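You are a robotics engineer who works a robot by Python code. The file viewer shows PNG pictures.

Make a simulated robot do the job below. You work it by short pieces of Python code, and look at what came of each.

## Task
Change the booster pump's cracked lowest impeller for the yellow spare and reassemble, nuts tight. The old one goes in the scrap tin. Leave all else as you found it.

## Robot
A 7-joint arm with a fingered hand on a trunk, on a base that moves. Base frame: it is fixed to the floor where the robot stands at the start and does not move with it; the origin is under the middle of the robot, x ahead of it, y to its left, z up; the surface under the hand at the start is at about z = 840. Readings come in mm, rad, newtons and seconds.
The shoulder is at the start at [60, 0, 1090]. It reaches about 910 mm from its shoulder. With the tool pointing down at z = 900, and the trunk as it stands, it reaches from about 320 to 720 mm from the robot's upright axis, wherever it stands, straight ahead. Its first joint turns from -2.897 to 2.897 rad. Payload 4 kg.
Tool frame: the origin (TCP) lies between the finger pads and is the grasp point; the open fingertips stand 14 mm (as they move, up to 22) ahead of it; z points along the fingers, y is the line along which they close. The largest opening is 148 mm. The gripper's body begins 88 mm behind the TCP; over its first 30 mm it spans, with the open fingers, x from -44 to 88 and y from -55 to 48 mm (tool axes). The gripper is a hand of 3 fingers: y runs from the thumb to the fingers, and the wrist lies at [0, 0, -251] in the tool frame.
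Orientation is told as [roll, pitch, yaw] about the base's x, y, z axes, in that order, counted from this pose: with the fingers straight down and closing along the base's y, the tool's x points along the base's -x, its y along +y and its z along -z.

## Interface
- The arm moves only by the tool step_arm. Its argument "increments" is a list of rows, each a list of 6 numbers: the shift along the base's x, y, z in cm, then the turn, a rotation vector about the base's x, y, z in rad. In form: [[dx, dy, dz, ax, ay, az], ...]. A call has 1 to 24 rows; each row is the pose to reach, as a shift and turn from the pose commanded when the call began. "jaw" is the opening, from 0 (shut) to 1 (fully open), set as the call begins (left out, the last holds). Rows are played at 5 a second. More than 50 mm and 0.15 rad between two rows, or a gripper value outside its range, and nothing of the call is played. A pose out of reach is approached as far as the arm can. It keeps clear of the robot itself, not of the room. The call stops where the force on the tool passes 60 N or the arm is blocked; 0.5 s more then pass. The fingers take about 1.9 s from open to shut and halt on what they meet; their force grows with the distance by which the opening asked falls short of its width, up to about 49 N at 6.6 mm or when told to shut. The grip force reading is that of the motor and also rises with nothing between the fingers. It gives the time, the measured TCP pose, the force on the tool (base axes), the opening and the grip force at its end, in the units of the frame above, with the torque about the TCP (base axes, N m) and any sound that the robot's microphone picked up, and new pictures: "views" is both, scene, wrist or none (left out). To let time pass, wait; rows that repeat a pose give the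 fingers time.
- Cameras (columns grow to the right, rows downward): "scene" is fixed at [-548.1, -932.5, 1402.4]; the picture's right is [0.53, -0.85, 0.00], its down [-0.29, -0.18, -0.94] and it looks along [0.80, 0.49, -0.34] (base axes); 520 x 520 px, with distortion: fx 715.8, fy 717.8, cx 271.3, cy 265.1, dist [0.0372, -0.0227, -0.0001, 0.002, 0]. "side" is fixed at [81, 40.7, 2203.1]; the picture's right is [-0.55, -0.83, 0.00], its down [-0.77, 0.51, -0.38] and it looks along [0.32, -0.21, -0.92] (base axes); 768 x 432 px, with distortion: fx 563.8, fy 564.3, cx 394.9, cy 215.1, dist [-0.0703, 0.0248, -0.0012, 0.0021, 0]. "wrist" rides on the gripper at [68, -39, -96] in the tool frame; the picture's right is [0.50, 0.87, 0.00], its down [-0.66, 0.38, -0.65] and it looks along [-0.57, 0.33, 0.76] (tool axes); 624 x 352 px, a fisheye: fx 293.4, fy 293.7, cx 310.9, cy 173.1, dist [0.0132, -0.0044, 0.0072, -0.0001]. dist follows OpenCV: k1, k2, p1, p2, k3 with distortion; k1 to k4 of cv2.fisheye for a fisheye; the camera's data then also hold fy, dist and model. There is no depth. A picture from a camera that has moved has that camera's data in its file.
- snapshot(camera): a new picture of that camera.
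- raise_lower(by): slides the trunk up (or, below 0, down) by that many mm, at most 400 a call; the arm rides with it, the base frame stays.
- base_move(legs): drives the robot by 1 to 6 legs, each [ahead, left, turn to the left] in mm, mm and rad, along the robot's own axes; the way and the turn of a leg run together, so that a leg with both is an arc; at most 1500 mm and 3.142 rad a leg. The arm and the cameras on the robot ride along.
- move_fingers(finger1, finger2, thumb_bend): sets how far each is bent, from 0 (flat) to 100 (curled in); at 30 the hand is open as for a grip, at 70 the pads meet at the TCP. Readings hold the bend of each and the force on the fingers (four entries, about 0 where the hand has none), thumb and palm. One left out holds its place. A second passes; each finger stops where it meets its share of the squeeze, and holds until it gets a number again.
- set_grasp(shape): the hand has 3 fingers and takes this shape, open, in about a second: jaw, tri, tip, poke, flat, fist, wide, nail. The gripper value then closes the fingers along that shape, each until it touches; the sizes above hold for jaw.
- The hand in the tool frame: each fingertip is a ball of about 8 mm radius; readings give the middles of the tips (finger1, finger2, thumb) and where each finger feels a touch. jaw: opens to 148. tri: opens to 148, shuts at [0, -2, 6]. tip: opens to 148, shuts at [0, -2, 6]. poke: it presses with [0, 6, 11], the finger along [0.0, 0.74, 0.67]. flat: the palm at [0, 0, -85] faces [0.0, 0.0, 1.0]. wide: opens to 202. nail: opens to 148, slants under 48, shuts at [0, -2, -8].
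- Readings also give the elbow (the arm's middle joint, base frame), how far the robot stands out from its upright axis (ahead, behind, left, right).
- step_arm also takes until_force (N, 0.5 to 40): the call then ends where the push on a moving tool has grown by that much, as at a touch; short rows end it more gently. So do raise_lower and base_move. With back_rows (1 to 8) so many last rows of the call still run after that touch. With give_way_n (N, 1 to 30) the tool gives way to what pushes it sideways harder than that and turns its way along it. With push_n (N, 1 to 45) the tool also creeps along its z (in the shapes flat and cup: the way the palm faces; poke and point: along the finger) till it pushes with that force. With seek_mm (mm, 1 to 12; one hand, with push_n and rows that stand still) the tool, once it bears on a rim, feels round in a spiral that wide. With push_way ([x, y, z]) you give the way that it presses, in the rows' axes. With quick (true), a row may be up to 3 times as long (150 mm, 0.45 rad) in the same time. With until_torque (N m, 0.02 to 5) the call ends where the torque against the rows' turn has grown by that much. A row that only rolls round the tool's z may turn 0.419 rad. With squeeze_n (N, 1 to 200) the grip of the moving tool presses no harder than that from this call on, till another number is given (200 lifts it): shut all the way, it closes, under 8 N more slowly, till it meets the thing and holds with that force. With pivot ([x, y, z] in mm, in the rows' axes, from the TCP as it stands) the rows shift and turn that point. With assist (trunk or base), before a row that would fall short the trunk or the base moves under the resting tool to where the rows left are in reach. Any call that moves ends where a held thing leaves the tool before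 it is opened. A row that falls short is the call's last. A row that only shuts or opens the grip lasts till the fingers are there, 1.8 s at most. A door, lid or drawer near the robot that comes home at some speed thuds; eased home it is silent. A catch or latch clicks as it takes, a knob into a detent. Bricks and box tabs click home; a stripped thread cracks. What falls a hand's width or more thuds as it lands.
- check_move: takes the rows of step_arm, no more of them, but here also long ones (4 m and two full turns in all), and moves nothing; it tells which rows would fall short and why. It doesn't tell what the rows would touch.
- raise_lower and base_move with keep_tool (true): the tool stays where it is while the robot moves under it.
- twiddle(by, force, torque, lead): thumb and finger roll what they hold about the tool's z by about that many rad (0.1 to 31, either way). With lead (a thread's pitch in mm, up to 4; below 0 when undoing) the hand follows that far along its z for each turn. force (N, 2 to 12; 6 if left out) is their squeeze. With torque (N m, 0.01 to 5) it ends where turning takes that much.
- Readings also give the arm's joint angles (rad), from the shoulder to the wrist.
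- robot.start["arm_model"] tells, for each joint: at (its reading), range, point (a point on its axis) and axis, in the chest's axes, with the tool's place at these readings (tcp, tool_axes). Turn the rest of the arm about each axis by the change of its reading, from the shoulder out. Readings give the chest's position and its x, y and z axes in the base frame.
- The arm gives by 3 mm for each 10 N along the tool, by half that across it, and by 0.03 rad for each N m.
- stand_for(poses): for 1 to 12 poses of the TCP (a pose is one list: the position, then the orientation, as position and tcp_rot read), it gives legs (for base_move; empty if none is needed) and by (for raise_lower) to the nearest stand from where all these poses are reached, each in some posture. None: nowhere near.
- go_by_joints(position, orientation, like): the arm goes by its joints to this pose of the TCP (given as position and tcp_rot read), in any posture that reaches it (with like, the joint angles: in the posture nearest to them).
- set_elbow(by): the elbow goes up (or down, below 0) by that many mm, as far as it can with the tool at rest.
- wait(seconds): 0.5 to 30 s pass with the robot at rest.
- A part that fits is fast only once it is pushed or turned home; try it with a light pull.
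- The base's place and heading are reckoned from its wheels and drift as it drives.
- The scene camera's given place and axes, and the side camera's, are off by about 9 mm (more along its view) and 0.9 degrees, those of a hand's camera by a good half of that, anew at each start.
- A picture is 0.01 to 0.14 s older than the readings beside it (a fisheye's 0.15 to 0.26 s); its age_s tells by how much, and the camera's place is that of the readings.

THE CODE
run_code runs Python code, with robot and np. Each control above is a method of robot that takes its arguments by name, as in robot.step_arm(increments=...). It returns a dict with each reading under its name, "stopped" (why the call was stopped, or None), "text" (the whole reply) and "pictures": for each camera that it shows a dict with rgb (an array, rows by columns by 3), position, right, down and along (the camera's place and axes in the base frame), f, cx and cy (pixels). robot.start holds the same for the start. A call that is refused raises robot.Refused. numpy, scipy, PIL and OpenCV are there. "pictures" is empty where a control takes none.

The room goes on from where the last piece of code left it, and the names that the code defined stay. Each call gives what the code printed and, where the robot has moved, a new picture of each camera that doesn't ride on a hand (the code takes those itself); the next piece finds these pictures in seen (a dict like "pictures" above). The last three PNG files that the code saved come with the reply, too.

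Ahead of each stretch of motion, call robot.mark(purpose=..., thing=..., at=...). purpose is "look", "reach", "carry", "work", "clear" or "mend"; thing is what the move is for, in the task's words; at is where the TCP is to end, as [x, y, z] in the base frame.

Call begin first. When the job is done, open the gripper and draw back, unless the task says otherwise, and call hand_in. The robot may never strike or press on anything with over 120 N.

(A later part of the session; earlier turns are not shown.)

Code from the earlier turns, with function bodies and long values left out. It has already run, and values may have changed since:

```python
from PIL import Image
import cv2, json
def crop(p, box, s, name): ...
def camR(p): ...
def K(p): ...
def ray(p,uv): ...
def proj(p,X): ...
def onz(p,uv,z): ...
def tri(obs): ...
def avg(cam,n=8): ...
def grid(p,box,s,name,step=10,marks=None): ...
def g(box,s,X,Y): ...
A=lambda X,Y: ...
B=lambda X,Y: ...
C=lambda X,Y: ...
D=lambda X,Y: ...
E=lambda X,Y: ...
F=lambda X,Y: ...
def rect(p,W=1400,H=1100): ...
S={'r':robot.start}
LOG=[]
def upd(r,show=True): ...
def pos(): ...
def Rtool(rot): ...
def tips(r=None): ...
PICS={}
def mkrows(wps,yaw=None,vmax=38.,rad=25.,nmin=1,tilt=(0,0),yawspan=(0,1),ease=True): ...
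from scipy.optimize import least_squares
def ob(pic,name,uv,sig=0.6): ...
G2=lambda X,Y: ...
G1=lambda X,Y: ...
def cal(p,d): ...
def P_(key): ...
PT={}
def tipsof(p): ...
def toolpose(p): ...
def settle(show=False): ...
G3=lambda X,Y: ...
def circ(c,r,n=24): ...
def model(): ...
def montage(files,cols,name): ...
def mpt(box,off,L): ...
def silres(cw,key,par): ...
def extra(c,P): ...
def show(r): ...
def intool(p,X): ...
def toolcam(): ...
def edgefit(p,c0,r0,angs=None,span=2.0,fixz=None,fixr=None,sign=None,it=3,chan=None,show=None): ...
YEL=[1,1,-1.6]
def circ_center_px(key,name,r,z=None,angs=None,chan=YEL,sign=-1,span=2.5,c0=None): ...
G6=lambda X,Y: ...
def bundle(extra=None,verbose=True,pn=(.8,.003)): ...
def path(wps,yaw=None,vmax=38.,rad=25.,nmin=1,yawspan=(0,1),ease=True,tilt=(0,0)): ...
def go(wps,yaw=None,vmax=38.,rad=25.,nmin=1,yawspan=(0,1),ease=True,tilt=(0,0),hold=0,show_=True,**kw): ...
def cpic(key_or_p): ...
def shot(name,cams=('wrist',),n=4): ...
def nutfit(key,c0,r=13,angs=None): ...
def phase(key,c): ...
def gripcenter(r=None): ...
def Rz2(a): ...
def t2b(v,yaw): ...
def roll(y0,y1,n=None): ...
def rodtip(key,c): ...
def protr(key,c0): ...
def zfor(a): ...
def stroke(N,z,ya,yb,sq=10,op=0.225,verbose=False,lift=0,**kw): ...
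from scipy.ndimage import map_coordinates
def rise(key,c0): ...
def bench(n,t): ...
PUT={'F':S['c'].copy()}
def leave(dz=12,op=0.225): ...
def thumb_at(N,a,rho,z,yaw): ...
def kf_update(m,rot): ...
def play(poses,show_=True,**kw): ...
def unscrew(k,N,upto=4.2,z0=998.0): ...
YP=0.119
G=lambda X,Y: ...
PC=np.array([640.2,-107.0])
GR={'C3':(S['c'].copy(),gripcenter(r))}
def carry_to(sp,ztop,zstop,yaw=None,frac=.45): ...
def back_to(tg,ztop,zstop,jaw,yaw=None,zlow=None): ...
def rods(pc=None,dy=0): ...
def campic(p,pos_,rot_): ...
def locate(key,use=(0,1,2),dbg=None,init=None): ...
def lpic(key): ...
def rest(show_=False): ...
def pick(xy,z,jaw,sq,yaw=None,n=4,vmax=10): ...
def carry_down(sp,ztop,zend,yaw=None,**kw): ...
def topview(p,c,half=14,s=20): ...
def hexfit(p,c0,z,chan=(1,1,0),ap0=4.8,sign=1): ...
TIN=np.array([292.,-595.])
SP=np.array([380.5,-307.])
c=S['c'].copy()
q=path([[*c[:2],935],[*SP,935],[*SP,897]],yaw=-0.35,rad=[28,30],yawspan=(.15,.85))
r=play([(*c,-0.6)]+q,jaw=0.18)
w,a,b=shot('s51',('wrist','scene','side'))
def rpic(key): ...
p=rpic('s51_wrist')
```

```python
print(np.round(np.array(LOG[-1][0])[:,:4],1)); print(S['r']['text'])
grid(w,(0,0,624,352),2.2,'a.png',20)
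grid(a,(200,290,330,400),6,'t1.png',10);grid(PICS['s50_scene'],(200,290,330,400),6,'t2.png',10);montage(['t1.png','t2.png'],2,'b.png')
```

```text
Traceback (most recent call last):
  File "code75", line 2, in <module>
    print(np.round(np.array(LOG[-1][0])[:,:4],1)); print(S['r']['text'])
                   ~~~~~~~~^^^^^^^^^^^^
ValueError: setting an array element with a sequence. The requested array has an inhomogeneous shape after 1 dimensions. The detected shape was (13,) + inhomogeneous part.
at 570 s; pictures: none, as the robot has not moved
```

```python
print(np.round(np.array([q[:4] for q in LOG[-1][0]]),2)); print(S['r']['text'])
grid(w,(0,0,624,352),2.2,'a.png',20)
grid(a,(200,290,330,400),6,'t1.png',10);grid(PICS['s50_scene'],(200,290,330,400),6,'t2.png',10);montage(['t1.png','t2.png'],2,'b.png')
```

```text
[[ 2.9200e+02 -5.9500e+02  8.7350e+02 -6.0000e-01]
 [ 2.9200e+02 -5.9500e+02  8.8807e+02 -6.0000e-01]
 [ 2.9237e+02 -5.9380e+02  9.1710e+02 -6.0000e-01]
 [ 3.0059e+02 -5.6704e+02  9.3500e+02 -5.8000e-01]
 [ 3.1129e+02 -5.3222e+02  9.3500e+02 -5.4000e-01]
 [ 3.2199e+02 -4.9741e+02  9.3500e+02 -5.1000e-01]
 [ 3.3269e+02 -4.6259e+02  9.3500e+02 -4.8000e-01]
 [ 3.4339e+02 -4.2778e+02  9.3500e+02 -4.4000e-01]
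 [ 3.5408e+02 -3.9296e+02  9.3500e+02 -4.1000e-01]
 [ 3.6478e+02 -3.5815e+02  9.3500e+02 -3.7000e-01]
 [ 3.7543e+02 -3.2349e+02  9.3321e+02 -3.5000e-01]
 [ 3.8037e+02 -3.0742e+02  9.1155e+02 -3.5000e-01]
 [ 3.8050e+02 -3.0700e+02  8.9700e+02 -3.5000e-01]]
t: 569.7
position: [381.1, -309.9, 896.3]
tcp_rot: [0.0, 0.001, -0.348]
force: [0.8, 1.1, 0.0]
mean force: [0.28, -0.17, 0.29]
moment: [-0.02, -0.01, -0.02]
grip_width: 26.2
grasp_force: 0.1
shape: tip
bend: [63.0, 63.0, 63.0]
finger forces: [0.1, 0.0, 0.1, 0.0, 0.0, 0.0]
fingertips: [[18.1, 10.1, 5.4], [-17.6, 10.5, 6.2], [-0.3, -20.7, 5.7]]
joint angles: [0.956, 0.419, 0.129, 2.075, -0.089, 0.654, -1.988]
elbow: [223.5, -151.8, 1380.3]
trunk travel left (down, up): [-524.0, 66.0]
robot x, y, heading: [66.2, -14.7, 0.003]
stands out: [384.0, 326.0, 322.0, 359.0]
chest position: [61.3, -14.7, 1088.4]
chest axes: [[1.0, -0.0002, 0.0], [0.0002, 1.0, 0.0], [0.0, 0.0, 1.0]]
at 570 s; pictures: a.png, b.png
```

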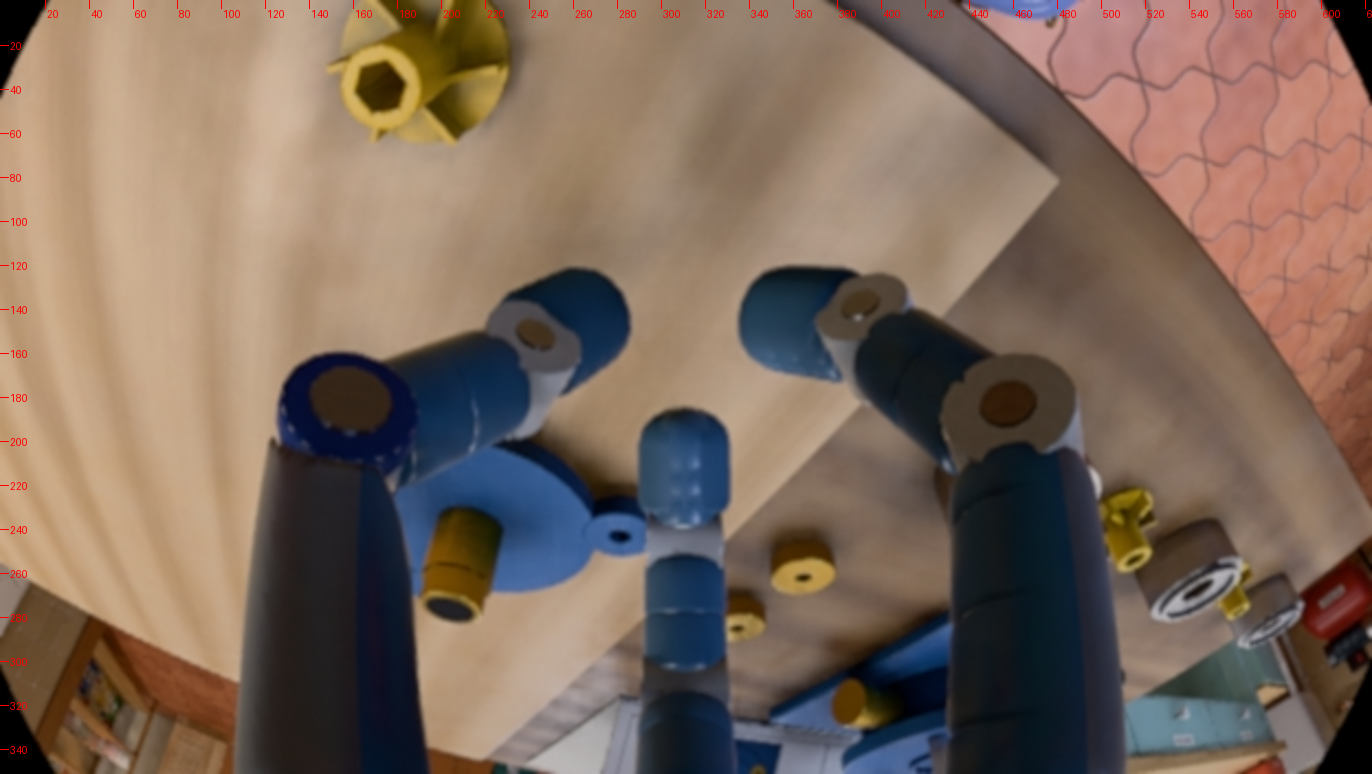

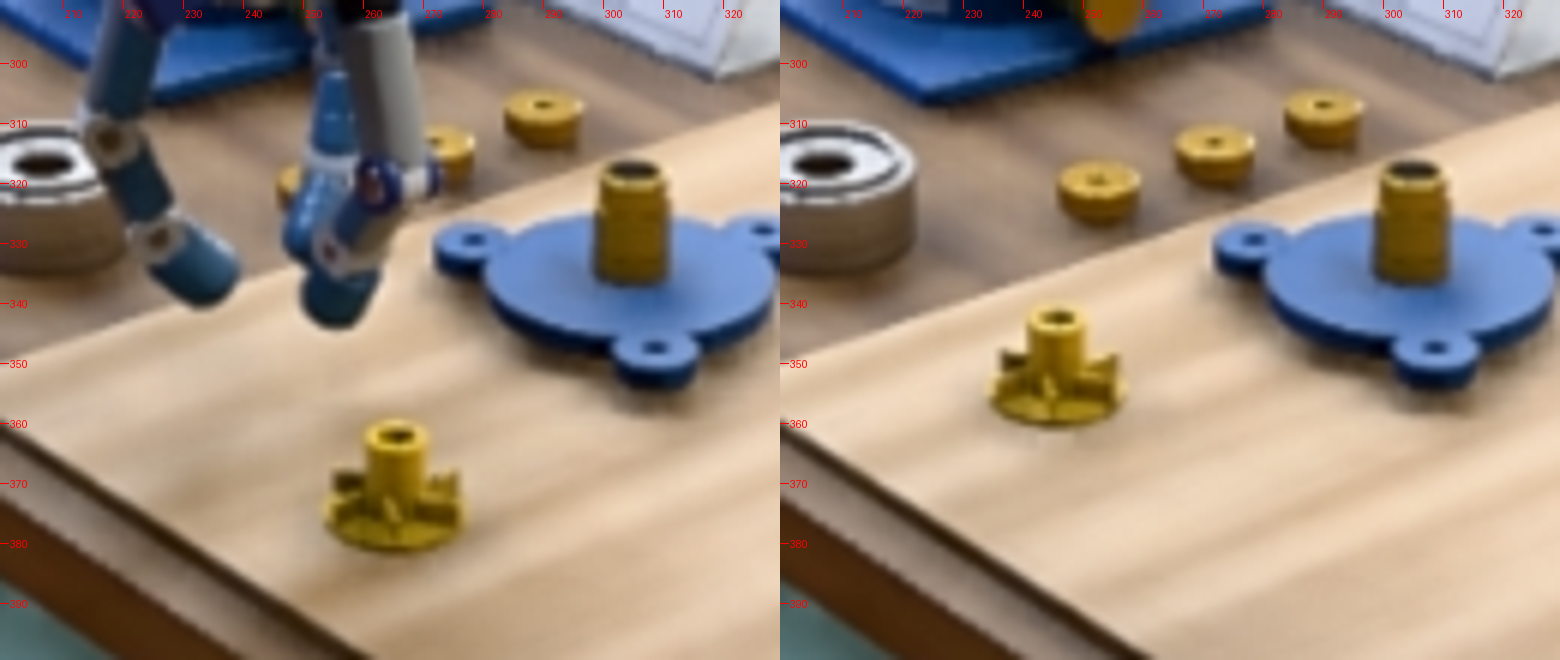

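```python
p=rpic('s51_wrist');u=(381/2.2-.5,87/2.2-.5)
print(tri([(p,u),(P_('s51_scene'),g((200,290),6,396,435))]))
c0=onz(p,u,872.3);h=hexfit(p,c0,872.3);print(c0,h)
SP=h[0].copy();ysp=np.radians((h[1]-30-30+20+30)%60-30-20);print(ysp)
robot.mark(purpose='reach',thing='yellow spare impeller',at=[*SP,872.5])
r=go([[*(SP+(S['c'][:2]-SP)*.15),899],[*SP,892]],yaw=ysp,vmax=25,rad=10)
rest();w,a,b=shot('s52',('wrist','scene','side'))
w['m']=(0.6*w['c']+w['tcp']+np.array(S['r']['position']))/2.6;print(w['c'],w['tcp'],S['r']['position'])
p=rpic('s52_wrist')
for z in (871,872.5,874): print(z,hexfit(p,SP,z))
grid(w,(230,60,400,220),5,'a.png',10)
```

```text
(array([ 337.39492636, -376.6429936 ,  872.1917862 ]), [array([ 0.4, -0.4]), array([ 0.1, -0.1])])
[ 337.53708071 -376.77234029  872.3       ] (array([ 337.64029726, -376.95192181]), np.float64(43.64063256414093), np.float64(4.960487790026171), np.float64(124.02149963378906))
-0.285524825299283
t 571.1 pos [338.7, -376.1, 892.0] rot [0.004, -0.004, -0.282] F [0.2, 0.0, -0.6] M [-0.03, -0.02, 0.01] w 26.2 gf 0.1 stop None
[ 337.69908642 -376.91105295  891.9919067 ] [ 337.04202102 -376.64873241  894.01221551] [338.6, -376.4, 891.8]
871 (array([ 339.16296606, -374.00171145]), np.float64(41.70293394694824), np.float64(4.923263174657648), np.float64(72.51505279541016))
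872.5 (array([ 338.11502088, -374.29642145]), np.float64(41.683067907459275), np.float64(4.8627830292065095), np.float64(73.4022445678711))
874 (array([ 337.06927952, -374.58474425]), np.float64(41.75457896583137), np.float64(4.803258258343956), np.float64(74.31071472167969))
at 572 s; pictures: scene, side, a.png
```

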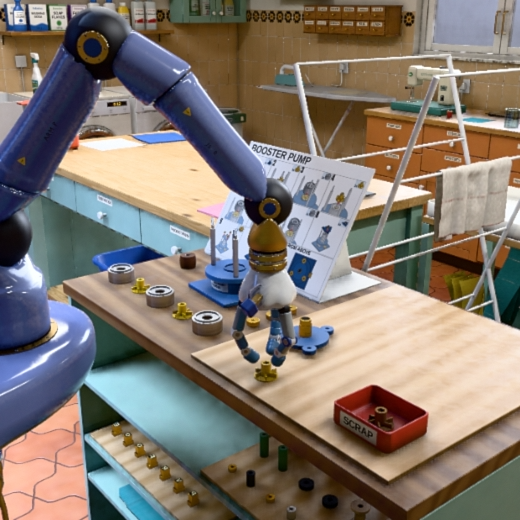

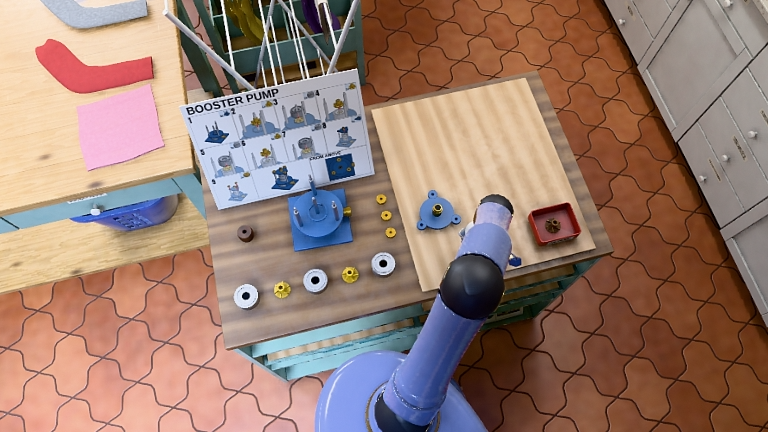

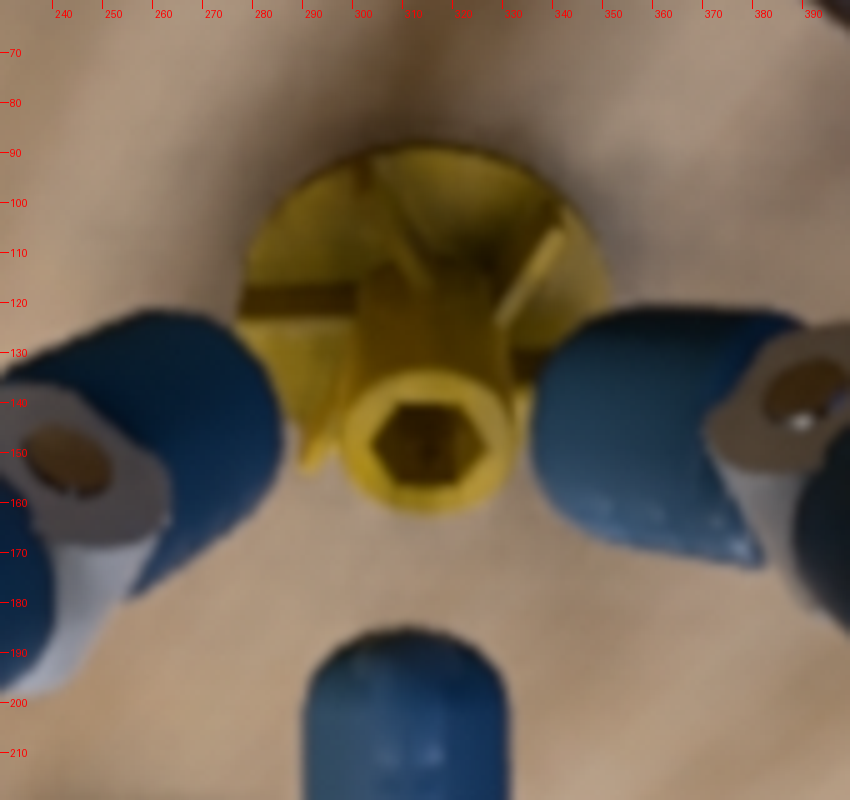

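```python
SP=np.array([338.0,-374.5]);ysp=-0.319
r=pick(SP,872.7,0.18,5,yaw=ysp,n=7,vmax=8)
w=shot('s53')
def inhand(key,ztop=0.3):
    """bore centre (tool x, y), hex angle for yaw 0, and the disc's centre, for a held impeller"""
    P=PICS[key];p=campic(P,[0,0,0],[0,0,0])
    h=hexfit(p,[0,0],-ztop)
    d=edgefit(p,[*h[0],-ztop-24],20,angs=np.arange(155,266,4),fixz=-ztop-24,fixr=RD,chan=YEL,sign=-1,span=2.5)
    return np.round(h[0],2),round(h[1],1),round(h[2],2),np.round(d[0],2),round(d[2],2),d[3]
RD=20.0
for k in ('s36','s37','s43','s44','s53'): print(k,inhand(k+'_wrist')[:5])
grid(w,(230,80,400,220),5,'a.png',10,marks=inhand('s53_wrist')[5])
```

```text
t 572.8 pos [336.7, -374.3, 872.2] rot [0.004, -0.001, -0.316] F [0.6, 0.1, -0.3] M [-0.02, 0.02, 0.02] w 26.2 gf 0.0 stop None
t 574.8 pos [336.7, -374.5, 872.6] rot [0.004, -0.003, -0.316] F [-0.7, 0.0, 0.1] M [0.01, 0.04, 0.03] w 12.5 gf 4.7 stop None
[4.9, 4.4, 0.0, 0.0, 4.4, 0.0] [0.6 1.3] 13.8
s36 (array([-0.52, -0.83]), np.float64(35.6), np.float64(4.99), array([ -0.25,  -0.22, -24.3 ]), 0.09)
s37 (array([-0.34, -1.09]), np.float64(40.1), np.float64(4.82), array([ -0.48,  -0.92, -24.3 ]), 0.26)
s43 (array([-0.36,  0.77]), np.float64(29.0), np.float64(5.01), array([ -0.08,   0.73, -24.3 ]), 0.15)
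s44 (array([-0.52,  0.13]), np.float64(30.7), np.float64(4.86), array([ -0.2,   0.2, -24.3]), 0.16)
s53 (array([1.2 , 1.54]), np.float64(9.6), np.float64(4.86), array([  0.58,   1.1 , -24.3 ]), 0.3)
at 575 s; pictures: scene, side, a.png
```

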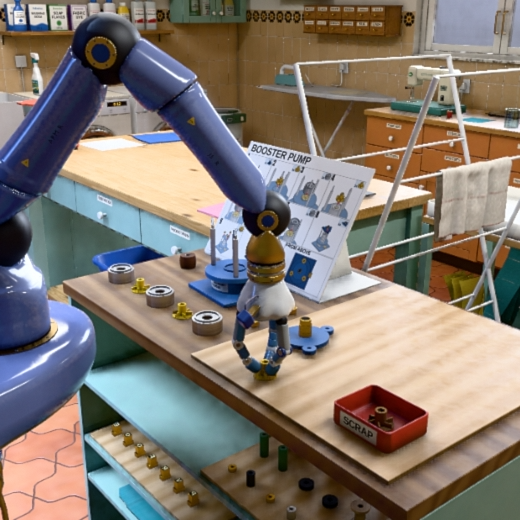

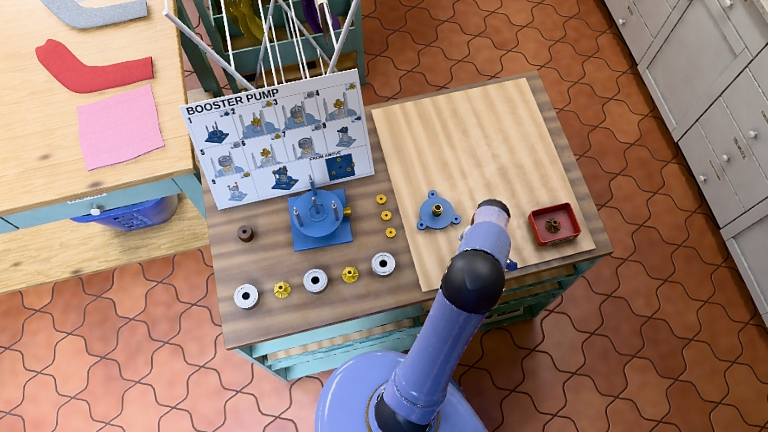

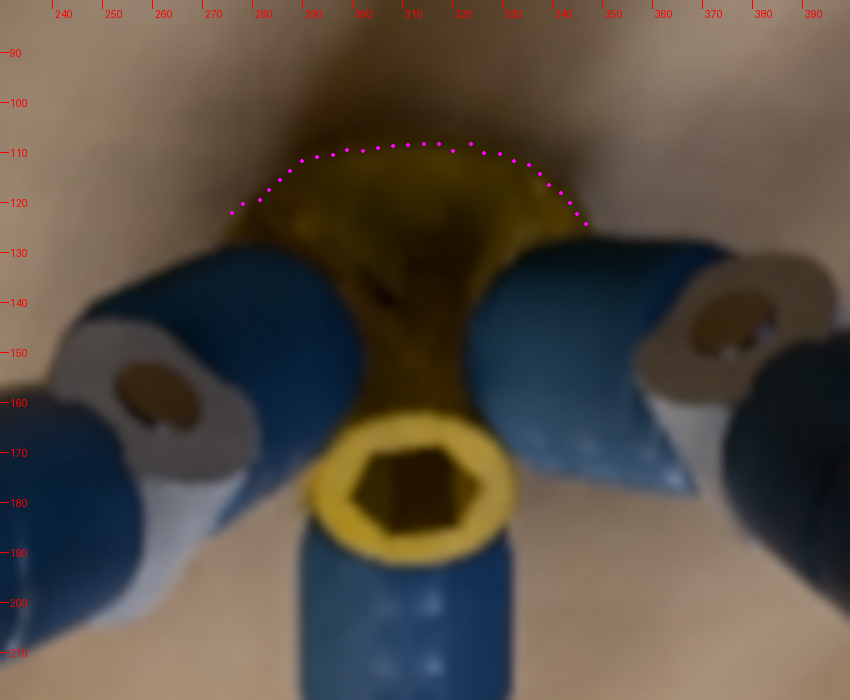

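```python
SHAFT=37.3
def yaw_for(hexang0):
    """hand yaw that puts the held hex on the shaft's angle, fingers as far from the rods as may be"""
    cand=[np.radians(SHAFT-hexang0+60*k) for k in range(-3,3)]
    return min(cand,key=lambda y:abs(y-(YP-0.05)))
def bring(zend,yaw,ztop=1050,xy=None,zlow=None):
    c=S['c'].copy();xy=PC if xy is None else xy;d=c[:2]-xy;L=np.linalg.norm(d)
    q=path([[*c[:2],c[2]+80 if zlow is None else zlow],[*(xy+d*min(1,120/L)),ztop],[*xy,ztop],[*xy,zend]],yaw=yaw,rad=[40,45,18],yawspan=(.2,.85),vmax=34)
    return play(q)
y=yaw_for(9.6);print(y,YP)
robot.mark(purpose='carry',thing='yellow spare impeller onto the shaft',at=[*PC,918])
r=bring(1013,y);show(r)
rest();w,a=shot('s54',('wrist','scene'))
print(locate('s54_wrist',dbg='a.png'),S['c'],w['tcp']);print(inhand('s54_wrist')[:5])
grid(a,(195,185,275,265),12,'b.png',10)
```

```text
0.48345620280242924 0.119
t 578.6 pos [639.4, -104.6, 1014.2] rot [0.001, 0.002, 0.487] F [0.6, -0.2, -0.2] M [0.01, 0.01, -0.01] w 12.1 gf 4.7 stop None
{'fingertips': [[11.6, 7.5, 6.6], [-11.7, 7.6, 5.8], [0.3, -13.4, 4.5]], 'bend': [67.0, 67.0, 67.0], 'finger forces': [4.3, 4.0, 0.0, 0.0, 4.9, 0.0]}
['touch: [[7.9, 4.7, 6.0], [-7.7, 4.2, 6.7], [0.5, -8.0, 7.1]]', "joints allow a turn about the tool's z of: [5.76, -1.396]"]
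(array([ 6.39880213e+02, -1.05723017e+02,  1.01344002e+03,  4.92966228e-01]), 0.22) [ 640.15179348 -106.8723945  1013.09985518] [ 638.96719817 -104.17233701 1013.99939016]
(array([1.53, 1.96]), np.float64(8.9), np.float64(4.84), array([  0.39,   0.59, -24.3 ]), 0.12)
at 579 s; pictures: scene, side, a.png, b.png
```

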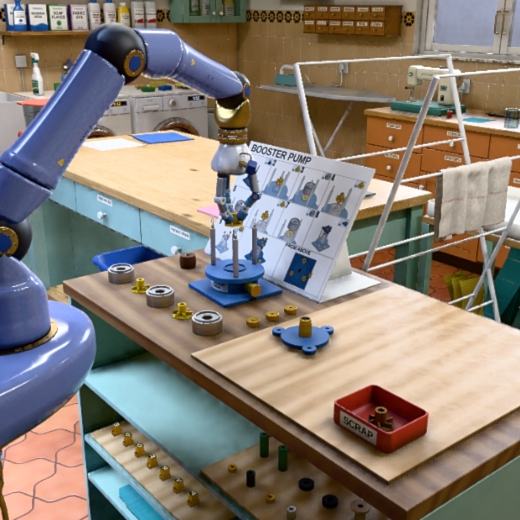

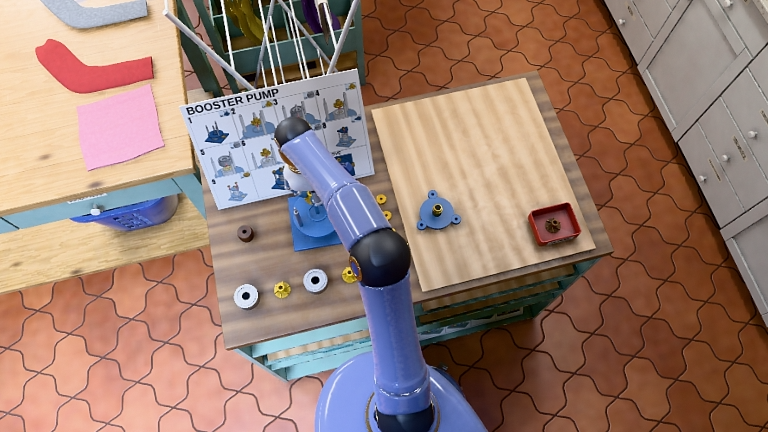

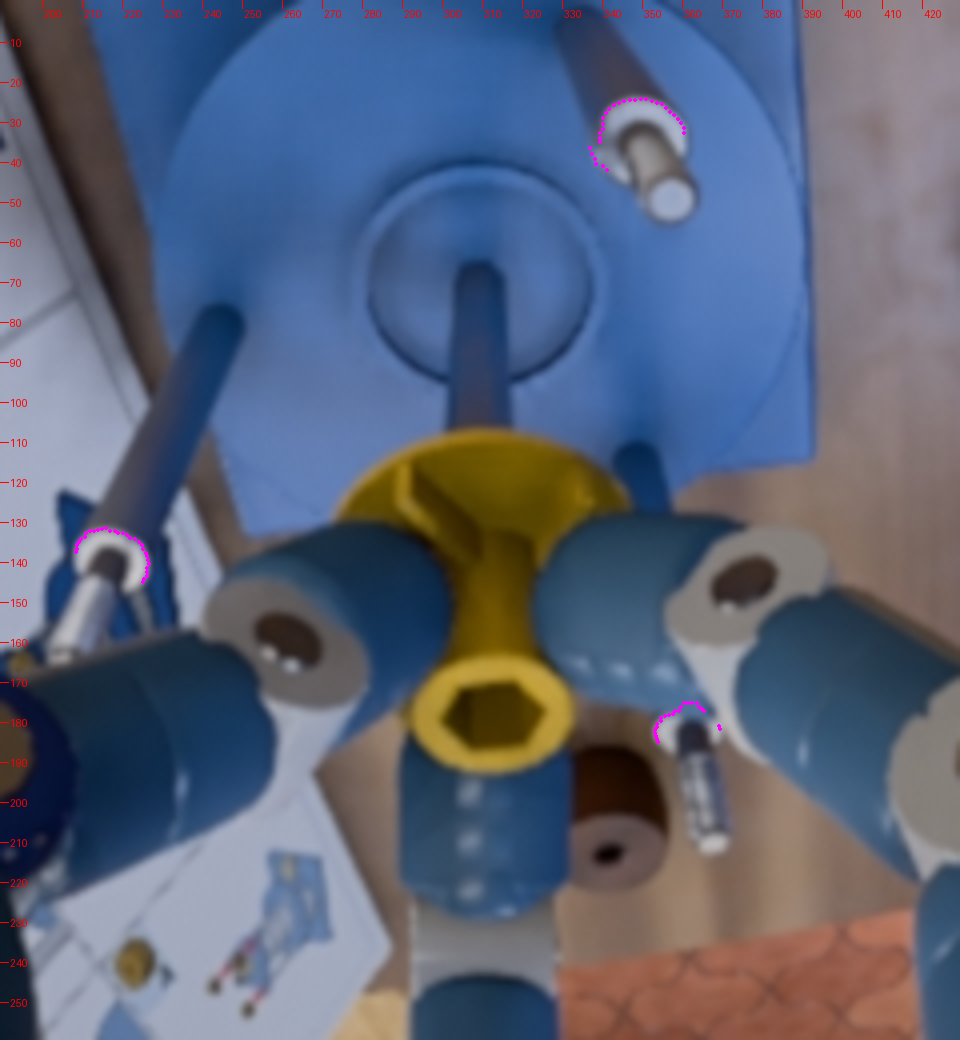

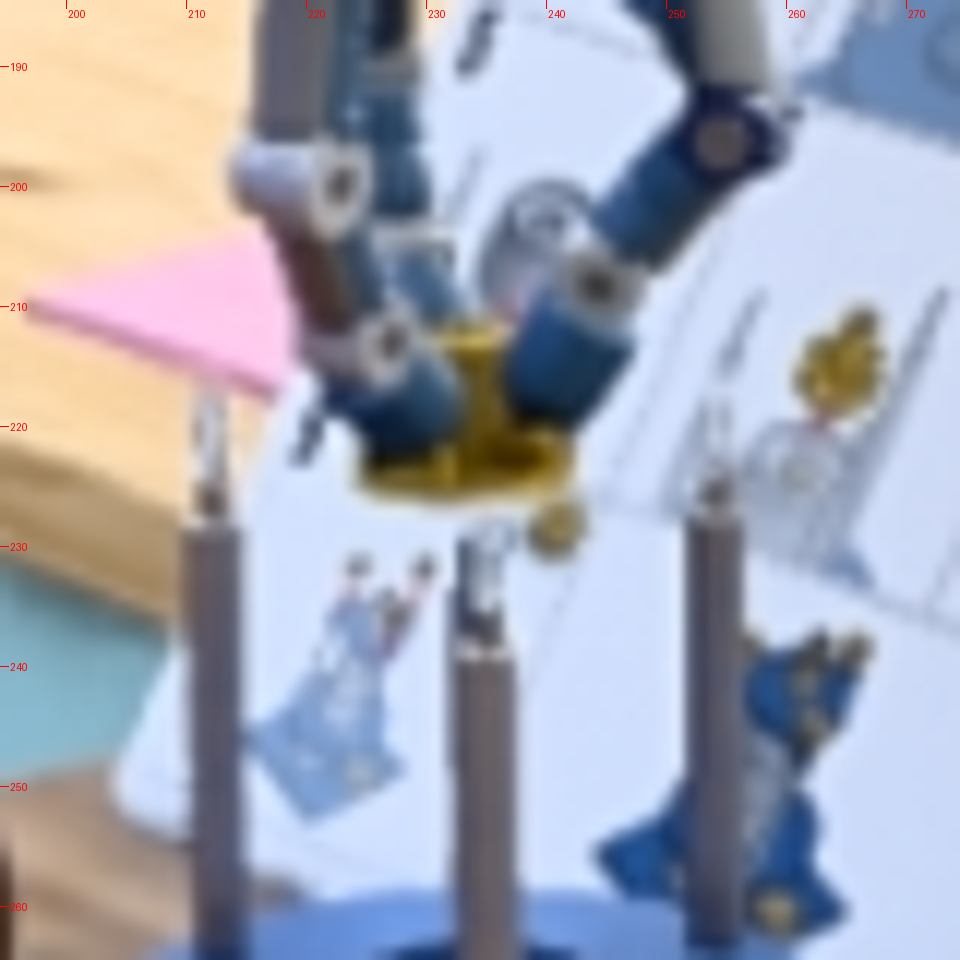

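```python
T=np.array([640.8,-107.3]);y=0.487
zs=[1010,1007,1005,1003,1001,999,997,994,990,985,978,970,962,954,946,938,930,924,920,917,915,913]
r=play([(*T,z,y) for z in zs],until_force=5);show(r);print(S['c'])
w,a=shot('s55',('wrist','scene'))
print(inhand('s55_wrist')[:5])
grid(w,(200,50,420,260),4,'t1.png',10);grid(a,(195,205,275,290),10,'t2.png',10);montage(['t1.png','t2.png'],2,'a.png')
```

```text
t 585.0 pos [642.1, -107.2, 914.8] rot [-0.001, 0.0, 0.487] F [0.4, 0.0, 2.2] M [0.06, -0.01, 0.03] w 12.4 gf 5.4 stop stopped in row 22: the force on the tool changed by as much as was asked; the commanded pose now lies on the row's line, as far along as the tool got
{'fingertips': [[13.2, 6.7, 6.5], [-10.6, 5.6, 4.3], [-0.3, -12.3, 5.9]], 'bend': [66.0, 68.0, 67.0], 'finger forces': [5.6, 4.6, 0.0, 0.0, 5.4, 0.0]}
['touch: [[9.5, 4.3, 8.9], [-6.6, 4.3, 7.4], [1.9, -8.4, 5.5]]', "joints allow a turn about the tool's z of: [5.934, -1.396]", "stopped in row 22: the force on the tool changed by as much as was asked; the commanded pose now lies on the row's line, as far along as the tool got"]
[ 640.8        -107.3         914.79487179]
(array([1.42, 1.7 ]), np.float64(10.9), np.float64(5.34), array([  0.31,   0.86, -24.3 ]), 0.08)
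at 585 s; pictures: scene, side, a.png
```

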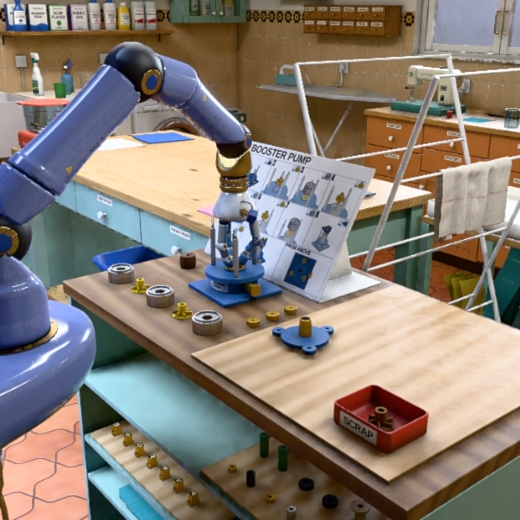

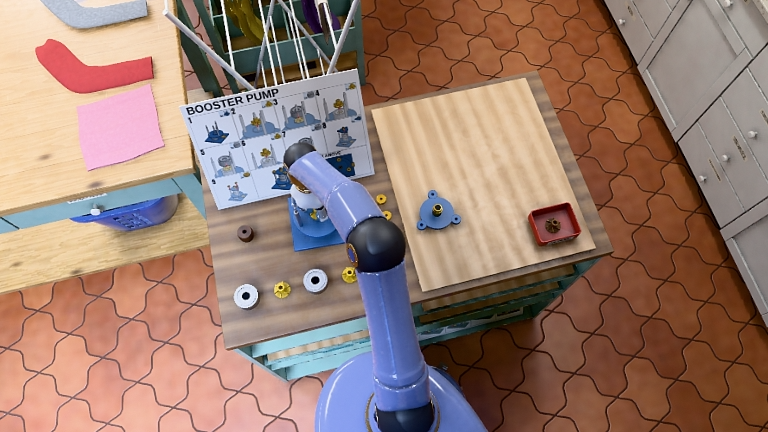

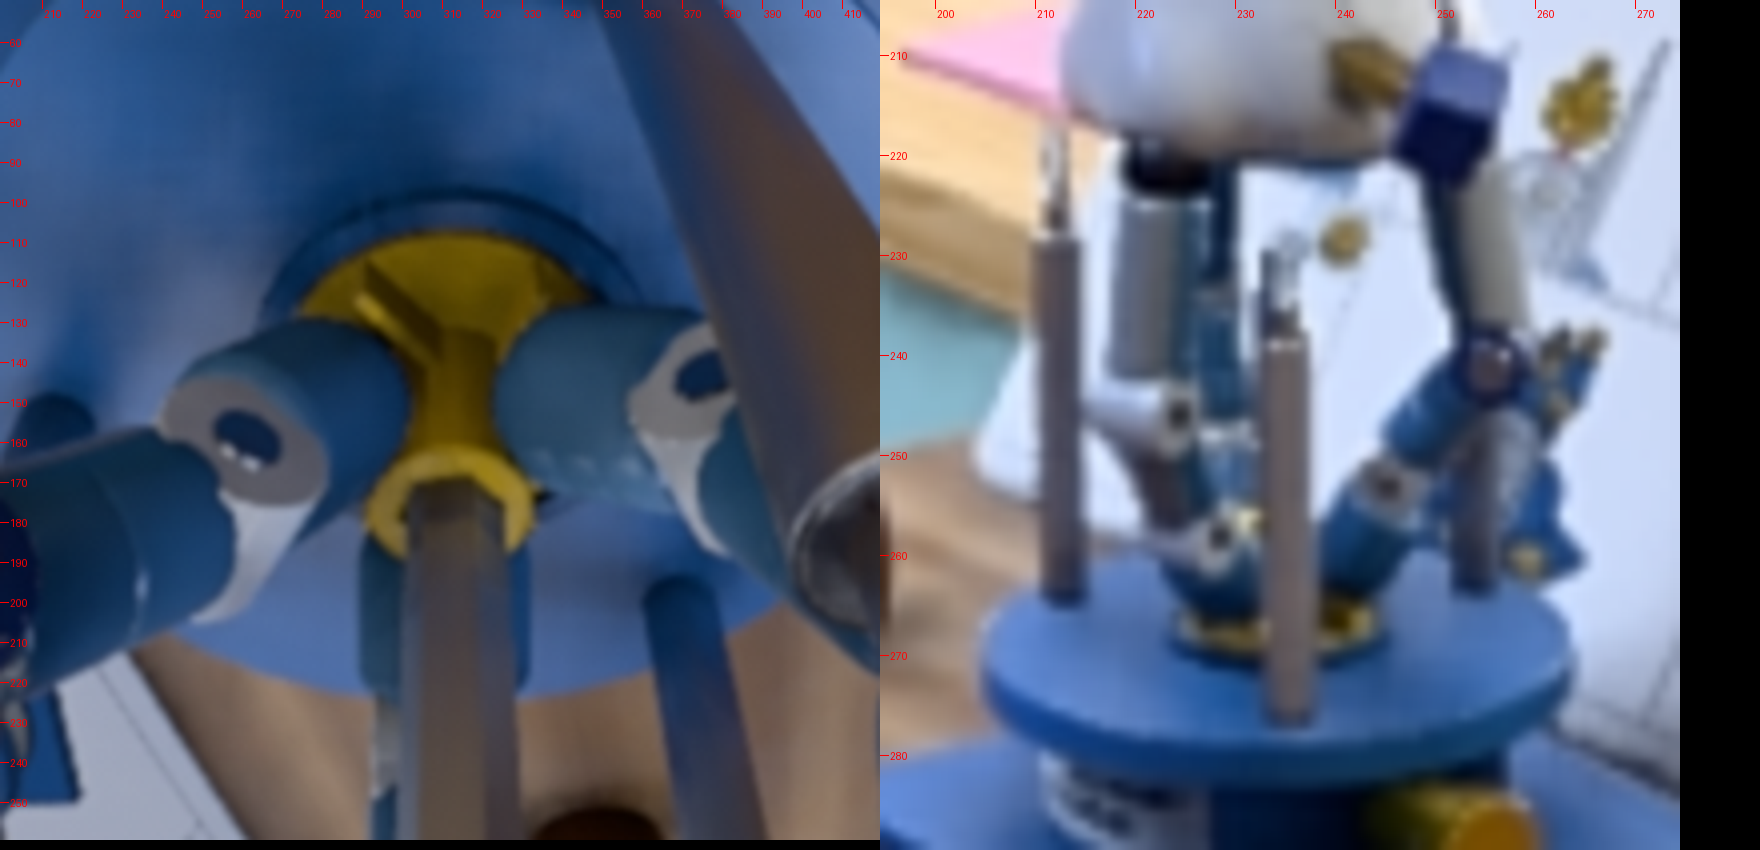

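```python
def fetch(xy,zend,jaw,yaw=None,ztop=1040,slow=True):
    c=S['c'].copy();xy=np.array(xy);d=xy-c[:2];L=np.linalg.norm(d);yaw=YP if yaw is None else yaw
    q=path([[*c[:2],ztop],[*(c[:2]+d*min(1,max(.45,115/L))),ztop-5],[*xy,min(ztop,zend+85)],[*xy,zend+(9 if slow else 0)]],yaw=yaw,rad=[20,45,40],yawspan=(.36,.85))
    return play([(*c,S['crot'][2])]+q+([(*xy,zend+3.5,yaw),(*xy,zend,yaw)] if slow else []),jaw=jaw)
def placed(k): return PUT[k][:2]+t2b(GR[k][1][0],YP)
robot.mark(purpose='reach',thing='bottom stage casing',at=[*placed('C1'),860.5])
r=fetch(placed('C1'),860.5,0.49)
a,b=shot('s56',('scene','side'))
r=play([(*S['c'],YP)]*4,jaw=0,squeeze_n=8);print(r['finger forces'],gripcenter(r))
w=shot('s56')
grid(a,(195,205,275,290),10,'t1.png',10);grid(w,(190,50,430,280),3.7,'t2.png',10);montage(['t1.png','t2.png'],2,'a.png')
```

```text
t 590.2 pos [558.0, 143.4, 861.5] rot [-0.001, -0.002, 0.121] F [0.1, -1.0, 0.2] M [0.01, 0.0, 0.0] w 71.9 gf 0.1 stop None
t 592.1 pos [558.0, 143.5, 861.4] rot [-0.001, -0.002, 0.121] F [0.2, 0.2, -0.3] M [-0.03, -0.03, -0.02] w 52.8 gf 7.8 stop None
[7.5, 7.8, 0.1, 0.0, 5.9, 0.1] (array([0.56895112, 1.97884533]), np.float64(33.9808483531713))
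at 592 s; pictures: scene, side, a.png
```

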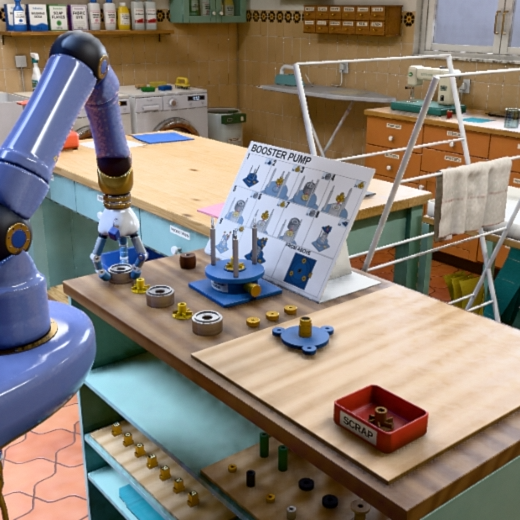

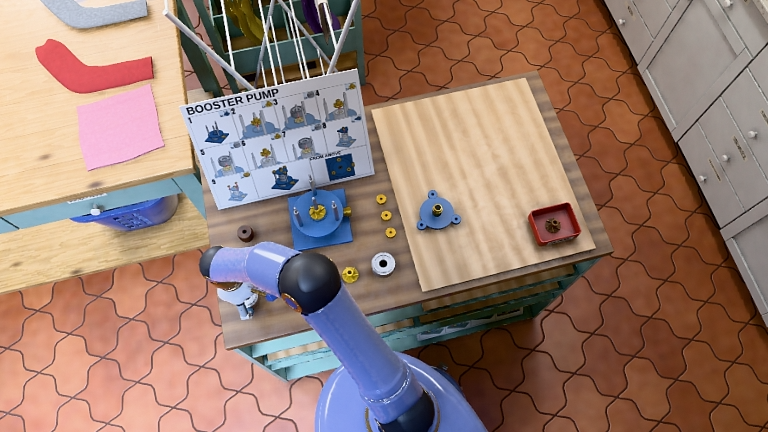

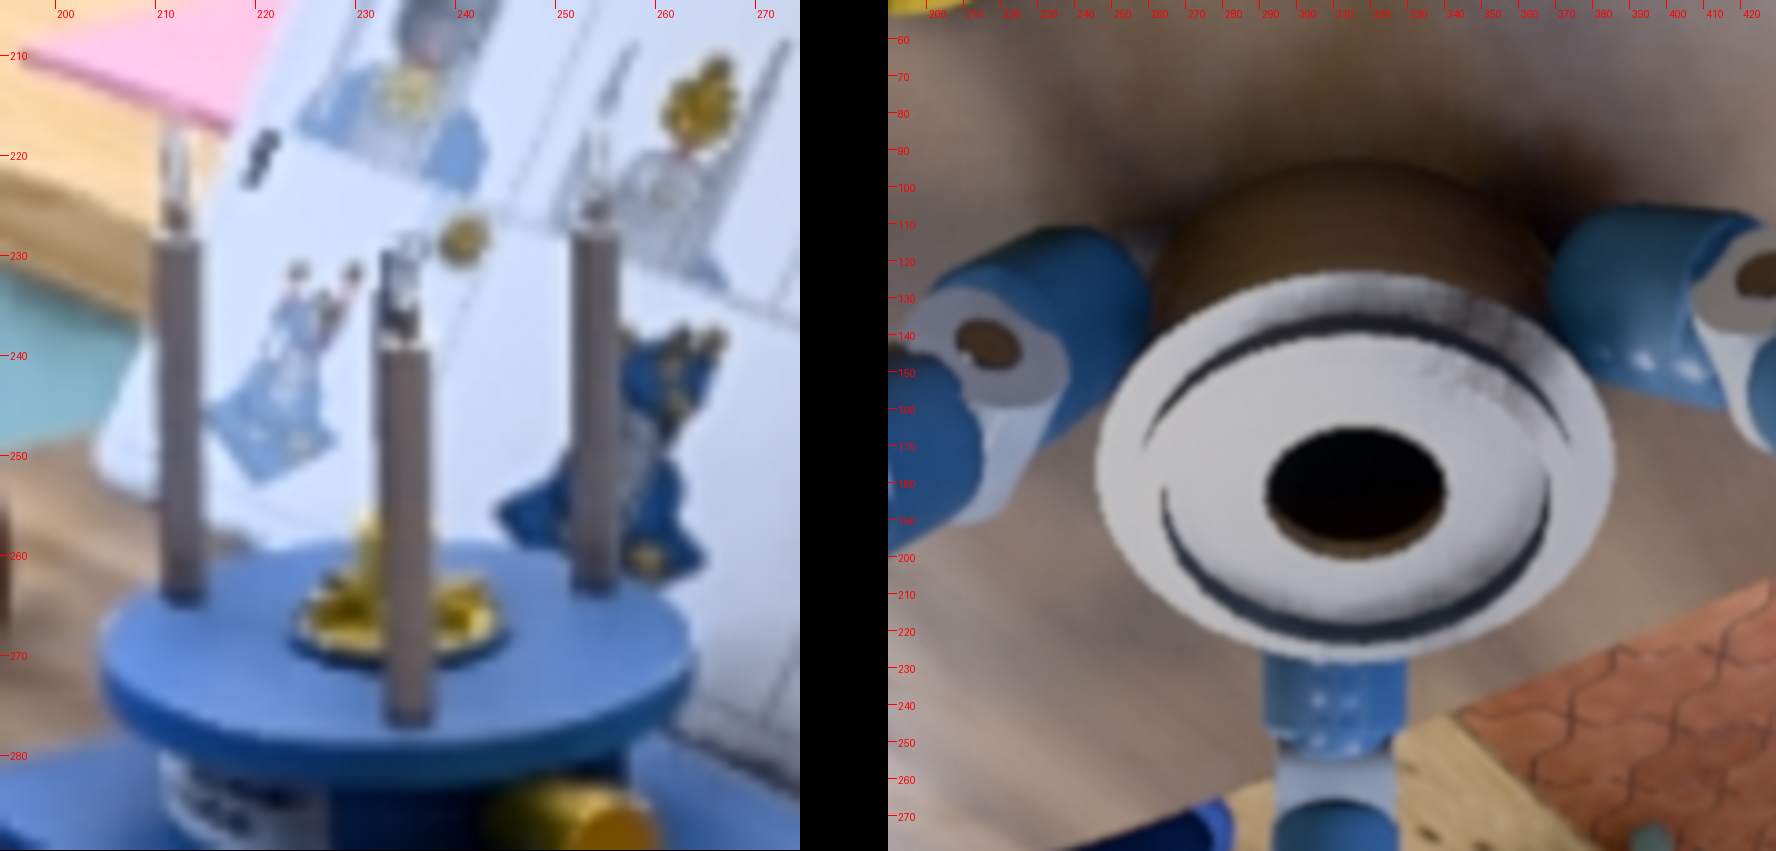

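```python
def casing_inhand(key,r=28.6):
    p=campic(PICS[key],[0,0,0],[0,0,0])
    angs=np.r_[np.arange(170,252,4),np.arange(95,135,4),np.arange(287,330,4),np.arange(50,95,5),np.arange(330,370,5)]
    c,rr,e,U=edgefit(p,[0,0,6],r,angs=angs,fixr=r,chan=[1,1,.5],sign=-1,span=3,it=3);return np.round(c,2),round(e,2),U
for k in ('s31','s32','s40','s46','s47','s56'): print(k,casing_inhand(k+'_wrist')[:2])
print([ (k,np.round(GR[k][1][0]*[-1,1],1)) for k in ('C3','C2','C1')])
off=np.array([0.57,1.98])
robot.mark(purpose='carry',thing='bottom stage casing onto the pump',at=[*PC,912])
r=bring(990,YP,xy=PC-t2b(off,YP));show(r);print(gripcenter(r))
rest();w,a=shot('s57',('wrist','scene'))
print(locate('s57_wrist'),S['c'],w['tcp']);ci=casing_inhand('s57_wrist');print(ci[:2])
grid(w,(190,10,430,280),3.7,'a.png',10,marks=ci[2])
```

```text
s31 (array([-1.95, -0.41,  7.89]), 0.05)
s32 (array([-1.93, -0.41,  7.76]), 0.07)
s40 (array([-1.83,  0.66,  7.31]), 0.09)
s46 (array([-2.59,  0.13,  6.68]), 0.06)
s47 (array([-2.38,  0.44,  6.24]), 0.1)
s56 (array([-1.34,  1.72,  5.67]), 0.06)
[('C3', array([-0.3,  0.3])), ('C2', array([-1.3,  0.4])), ('C1', array([-1.3,  0.4]))]
t 595.6 pos [641.7, -109.3, 989.6] rot [-0.001, -0.001, 0.121] F [0.4, 0.0, -2.5] M [0.0, -0.01, 0.0] w 51.2 gf 8.2 stop None
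{'fingertips': [[30.0, 19.0, 6.5], [-30.8, 17.4, 6.9], [0.4, -32.0, 5.6]], 'bend': [55.0, 55.0, 57.0], 'finger forces': [7.5, 8.0, 0.0, 0.0, 4.9, 0.1]}
['touch: [[26.2, 15.7, 5.6], [-25.4, 15.2, 5.4], [-0.8, -25.7, 6.2]]', "joints allow a turn about the tool's z of: [5.411, -1.745]"]
(array([0.01811989, 2.31144414]), np.float64(34.3135692038283))
(array([ 6.42856256e+02, -1.08736732e+02,  9.89341907e+02,  1.21609105e-01]), 0.17) [ 641.03030832 -108.92475104  990.        ] [ 642.9626624  -109.97492619  990.29570131]
(array([-0.39,  3.04,  4.4 ]), 0.2)
at 596 s; pictures: scene, side, a.png
```

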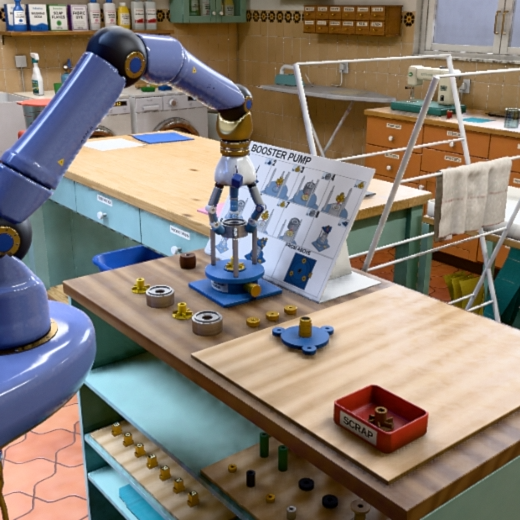

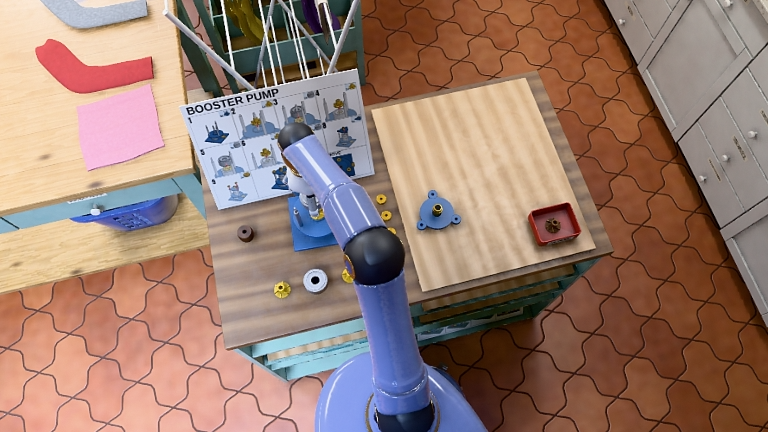

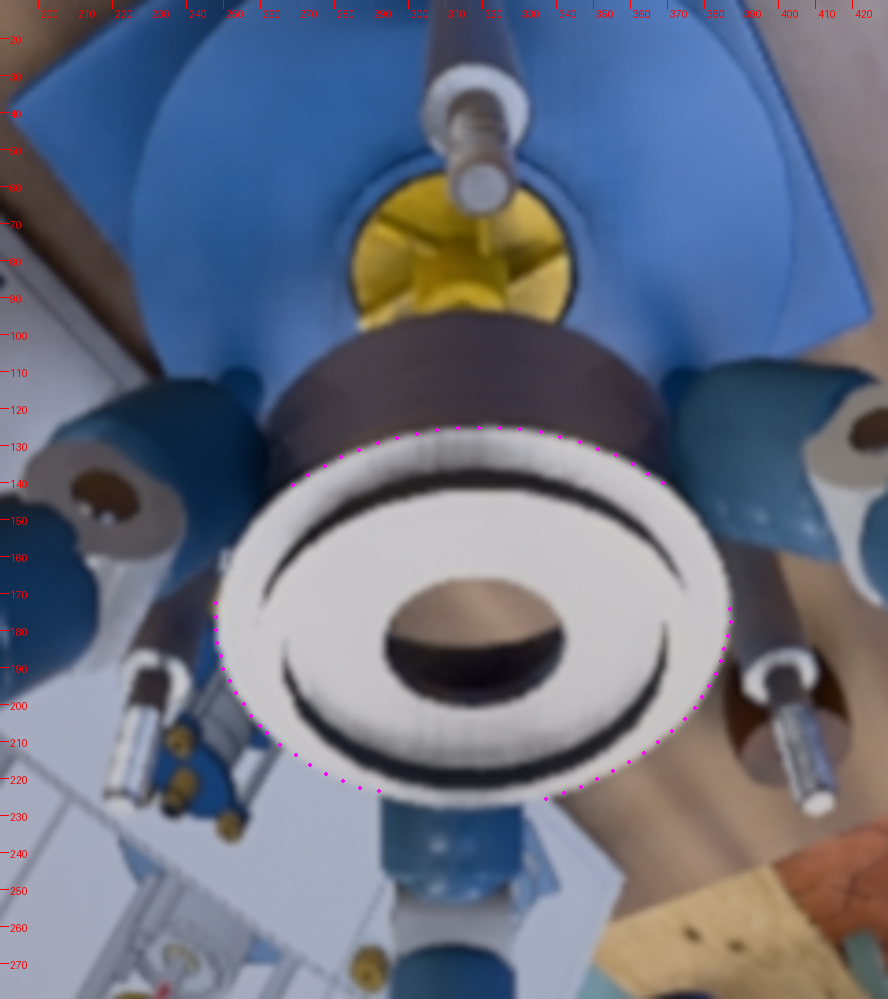

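```python
def cylfit(key,R=29.0,H=26.0,x0=None,dbg=None):
    P=PICS[key];p=campic(P,[0,0,0],[0,0,0]);img=cv2.GaussianBlur(P['rgb'].astype(np.float32),(0,0),.6)
    c,e,U1=casing_inhand(key,R)
    c2,_,e2,U2=edgefit(p,[c[0],c[1],c[2]-H],R,angs=np.arange(170,252,3),fixz=c[2]-H,fixr=R,span=3,it=3)
    o=np.array(p['position'])
    def f(x):
        n=np.array([x[3],x[4],1.]);n/=np.linalg.norm(n);out=[]
        for U,h in ((U1,0),(U2,-H)):
            cc=x[:3]+n*h;d=ray(p,U);t=((cc-o)@n)/(d@n);X=o+d*t[:,None];out+=list(np.linalg.norm(X-cc,axis=1)-R)
        return np.array(out)
    s=least_squares(f,[*c,0,0],loss='cauchy',f_scale=.15);x=s.x
    if dbg: grid(P,(210,70,410,250),4.5,dbg,10,marks=np.vstack([U1,U2]))
    return {'top':np.round(x[:3],2),'tilt':np.round(np.degrees(x[3:]),1),'bottom':np.round(x[:2]-H*x[3:],2),'res':round(float(np.median(abs(s.fun))),2)}
for k in ('s32','s56','s57'): print(k,cylfit(k+'_wrist',dbg='a.png'))
grid(a,(205,200,265,250),16,'b.png',10)
```

```text
s32 {'top': array([-0.67,  0.29,  6.18]), 'tilt': array([-0.2, -0.5]), 'bottom': array([-0.57,  0.5 ]), 'res': 0.06}
s56 {'top': array([-0.26,  2.31,  4.36]), 'tilt': array([ 0.1, -0.2]), 'bottom': array([-0.29,  2.41]), 'res': 0.06}
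s57 {'top': array([0.18, 3.52, 3.62]), 'tilt': array([0.4, 0.9]), 'bottom': array([-0.02,  3.12]), 'res': 0.07}
at 596 s; pictures: a.png, b.png
```

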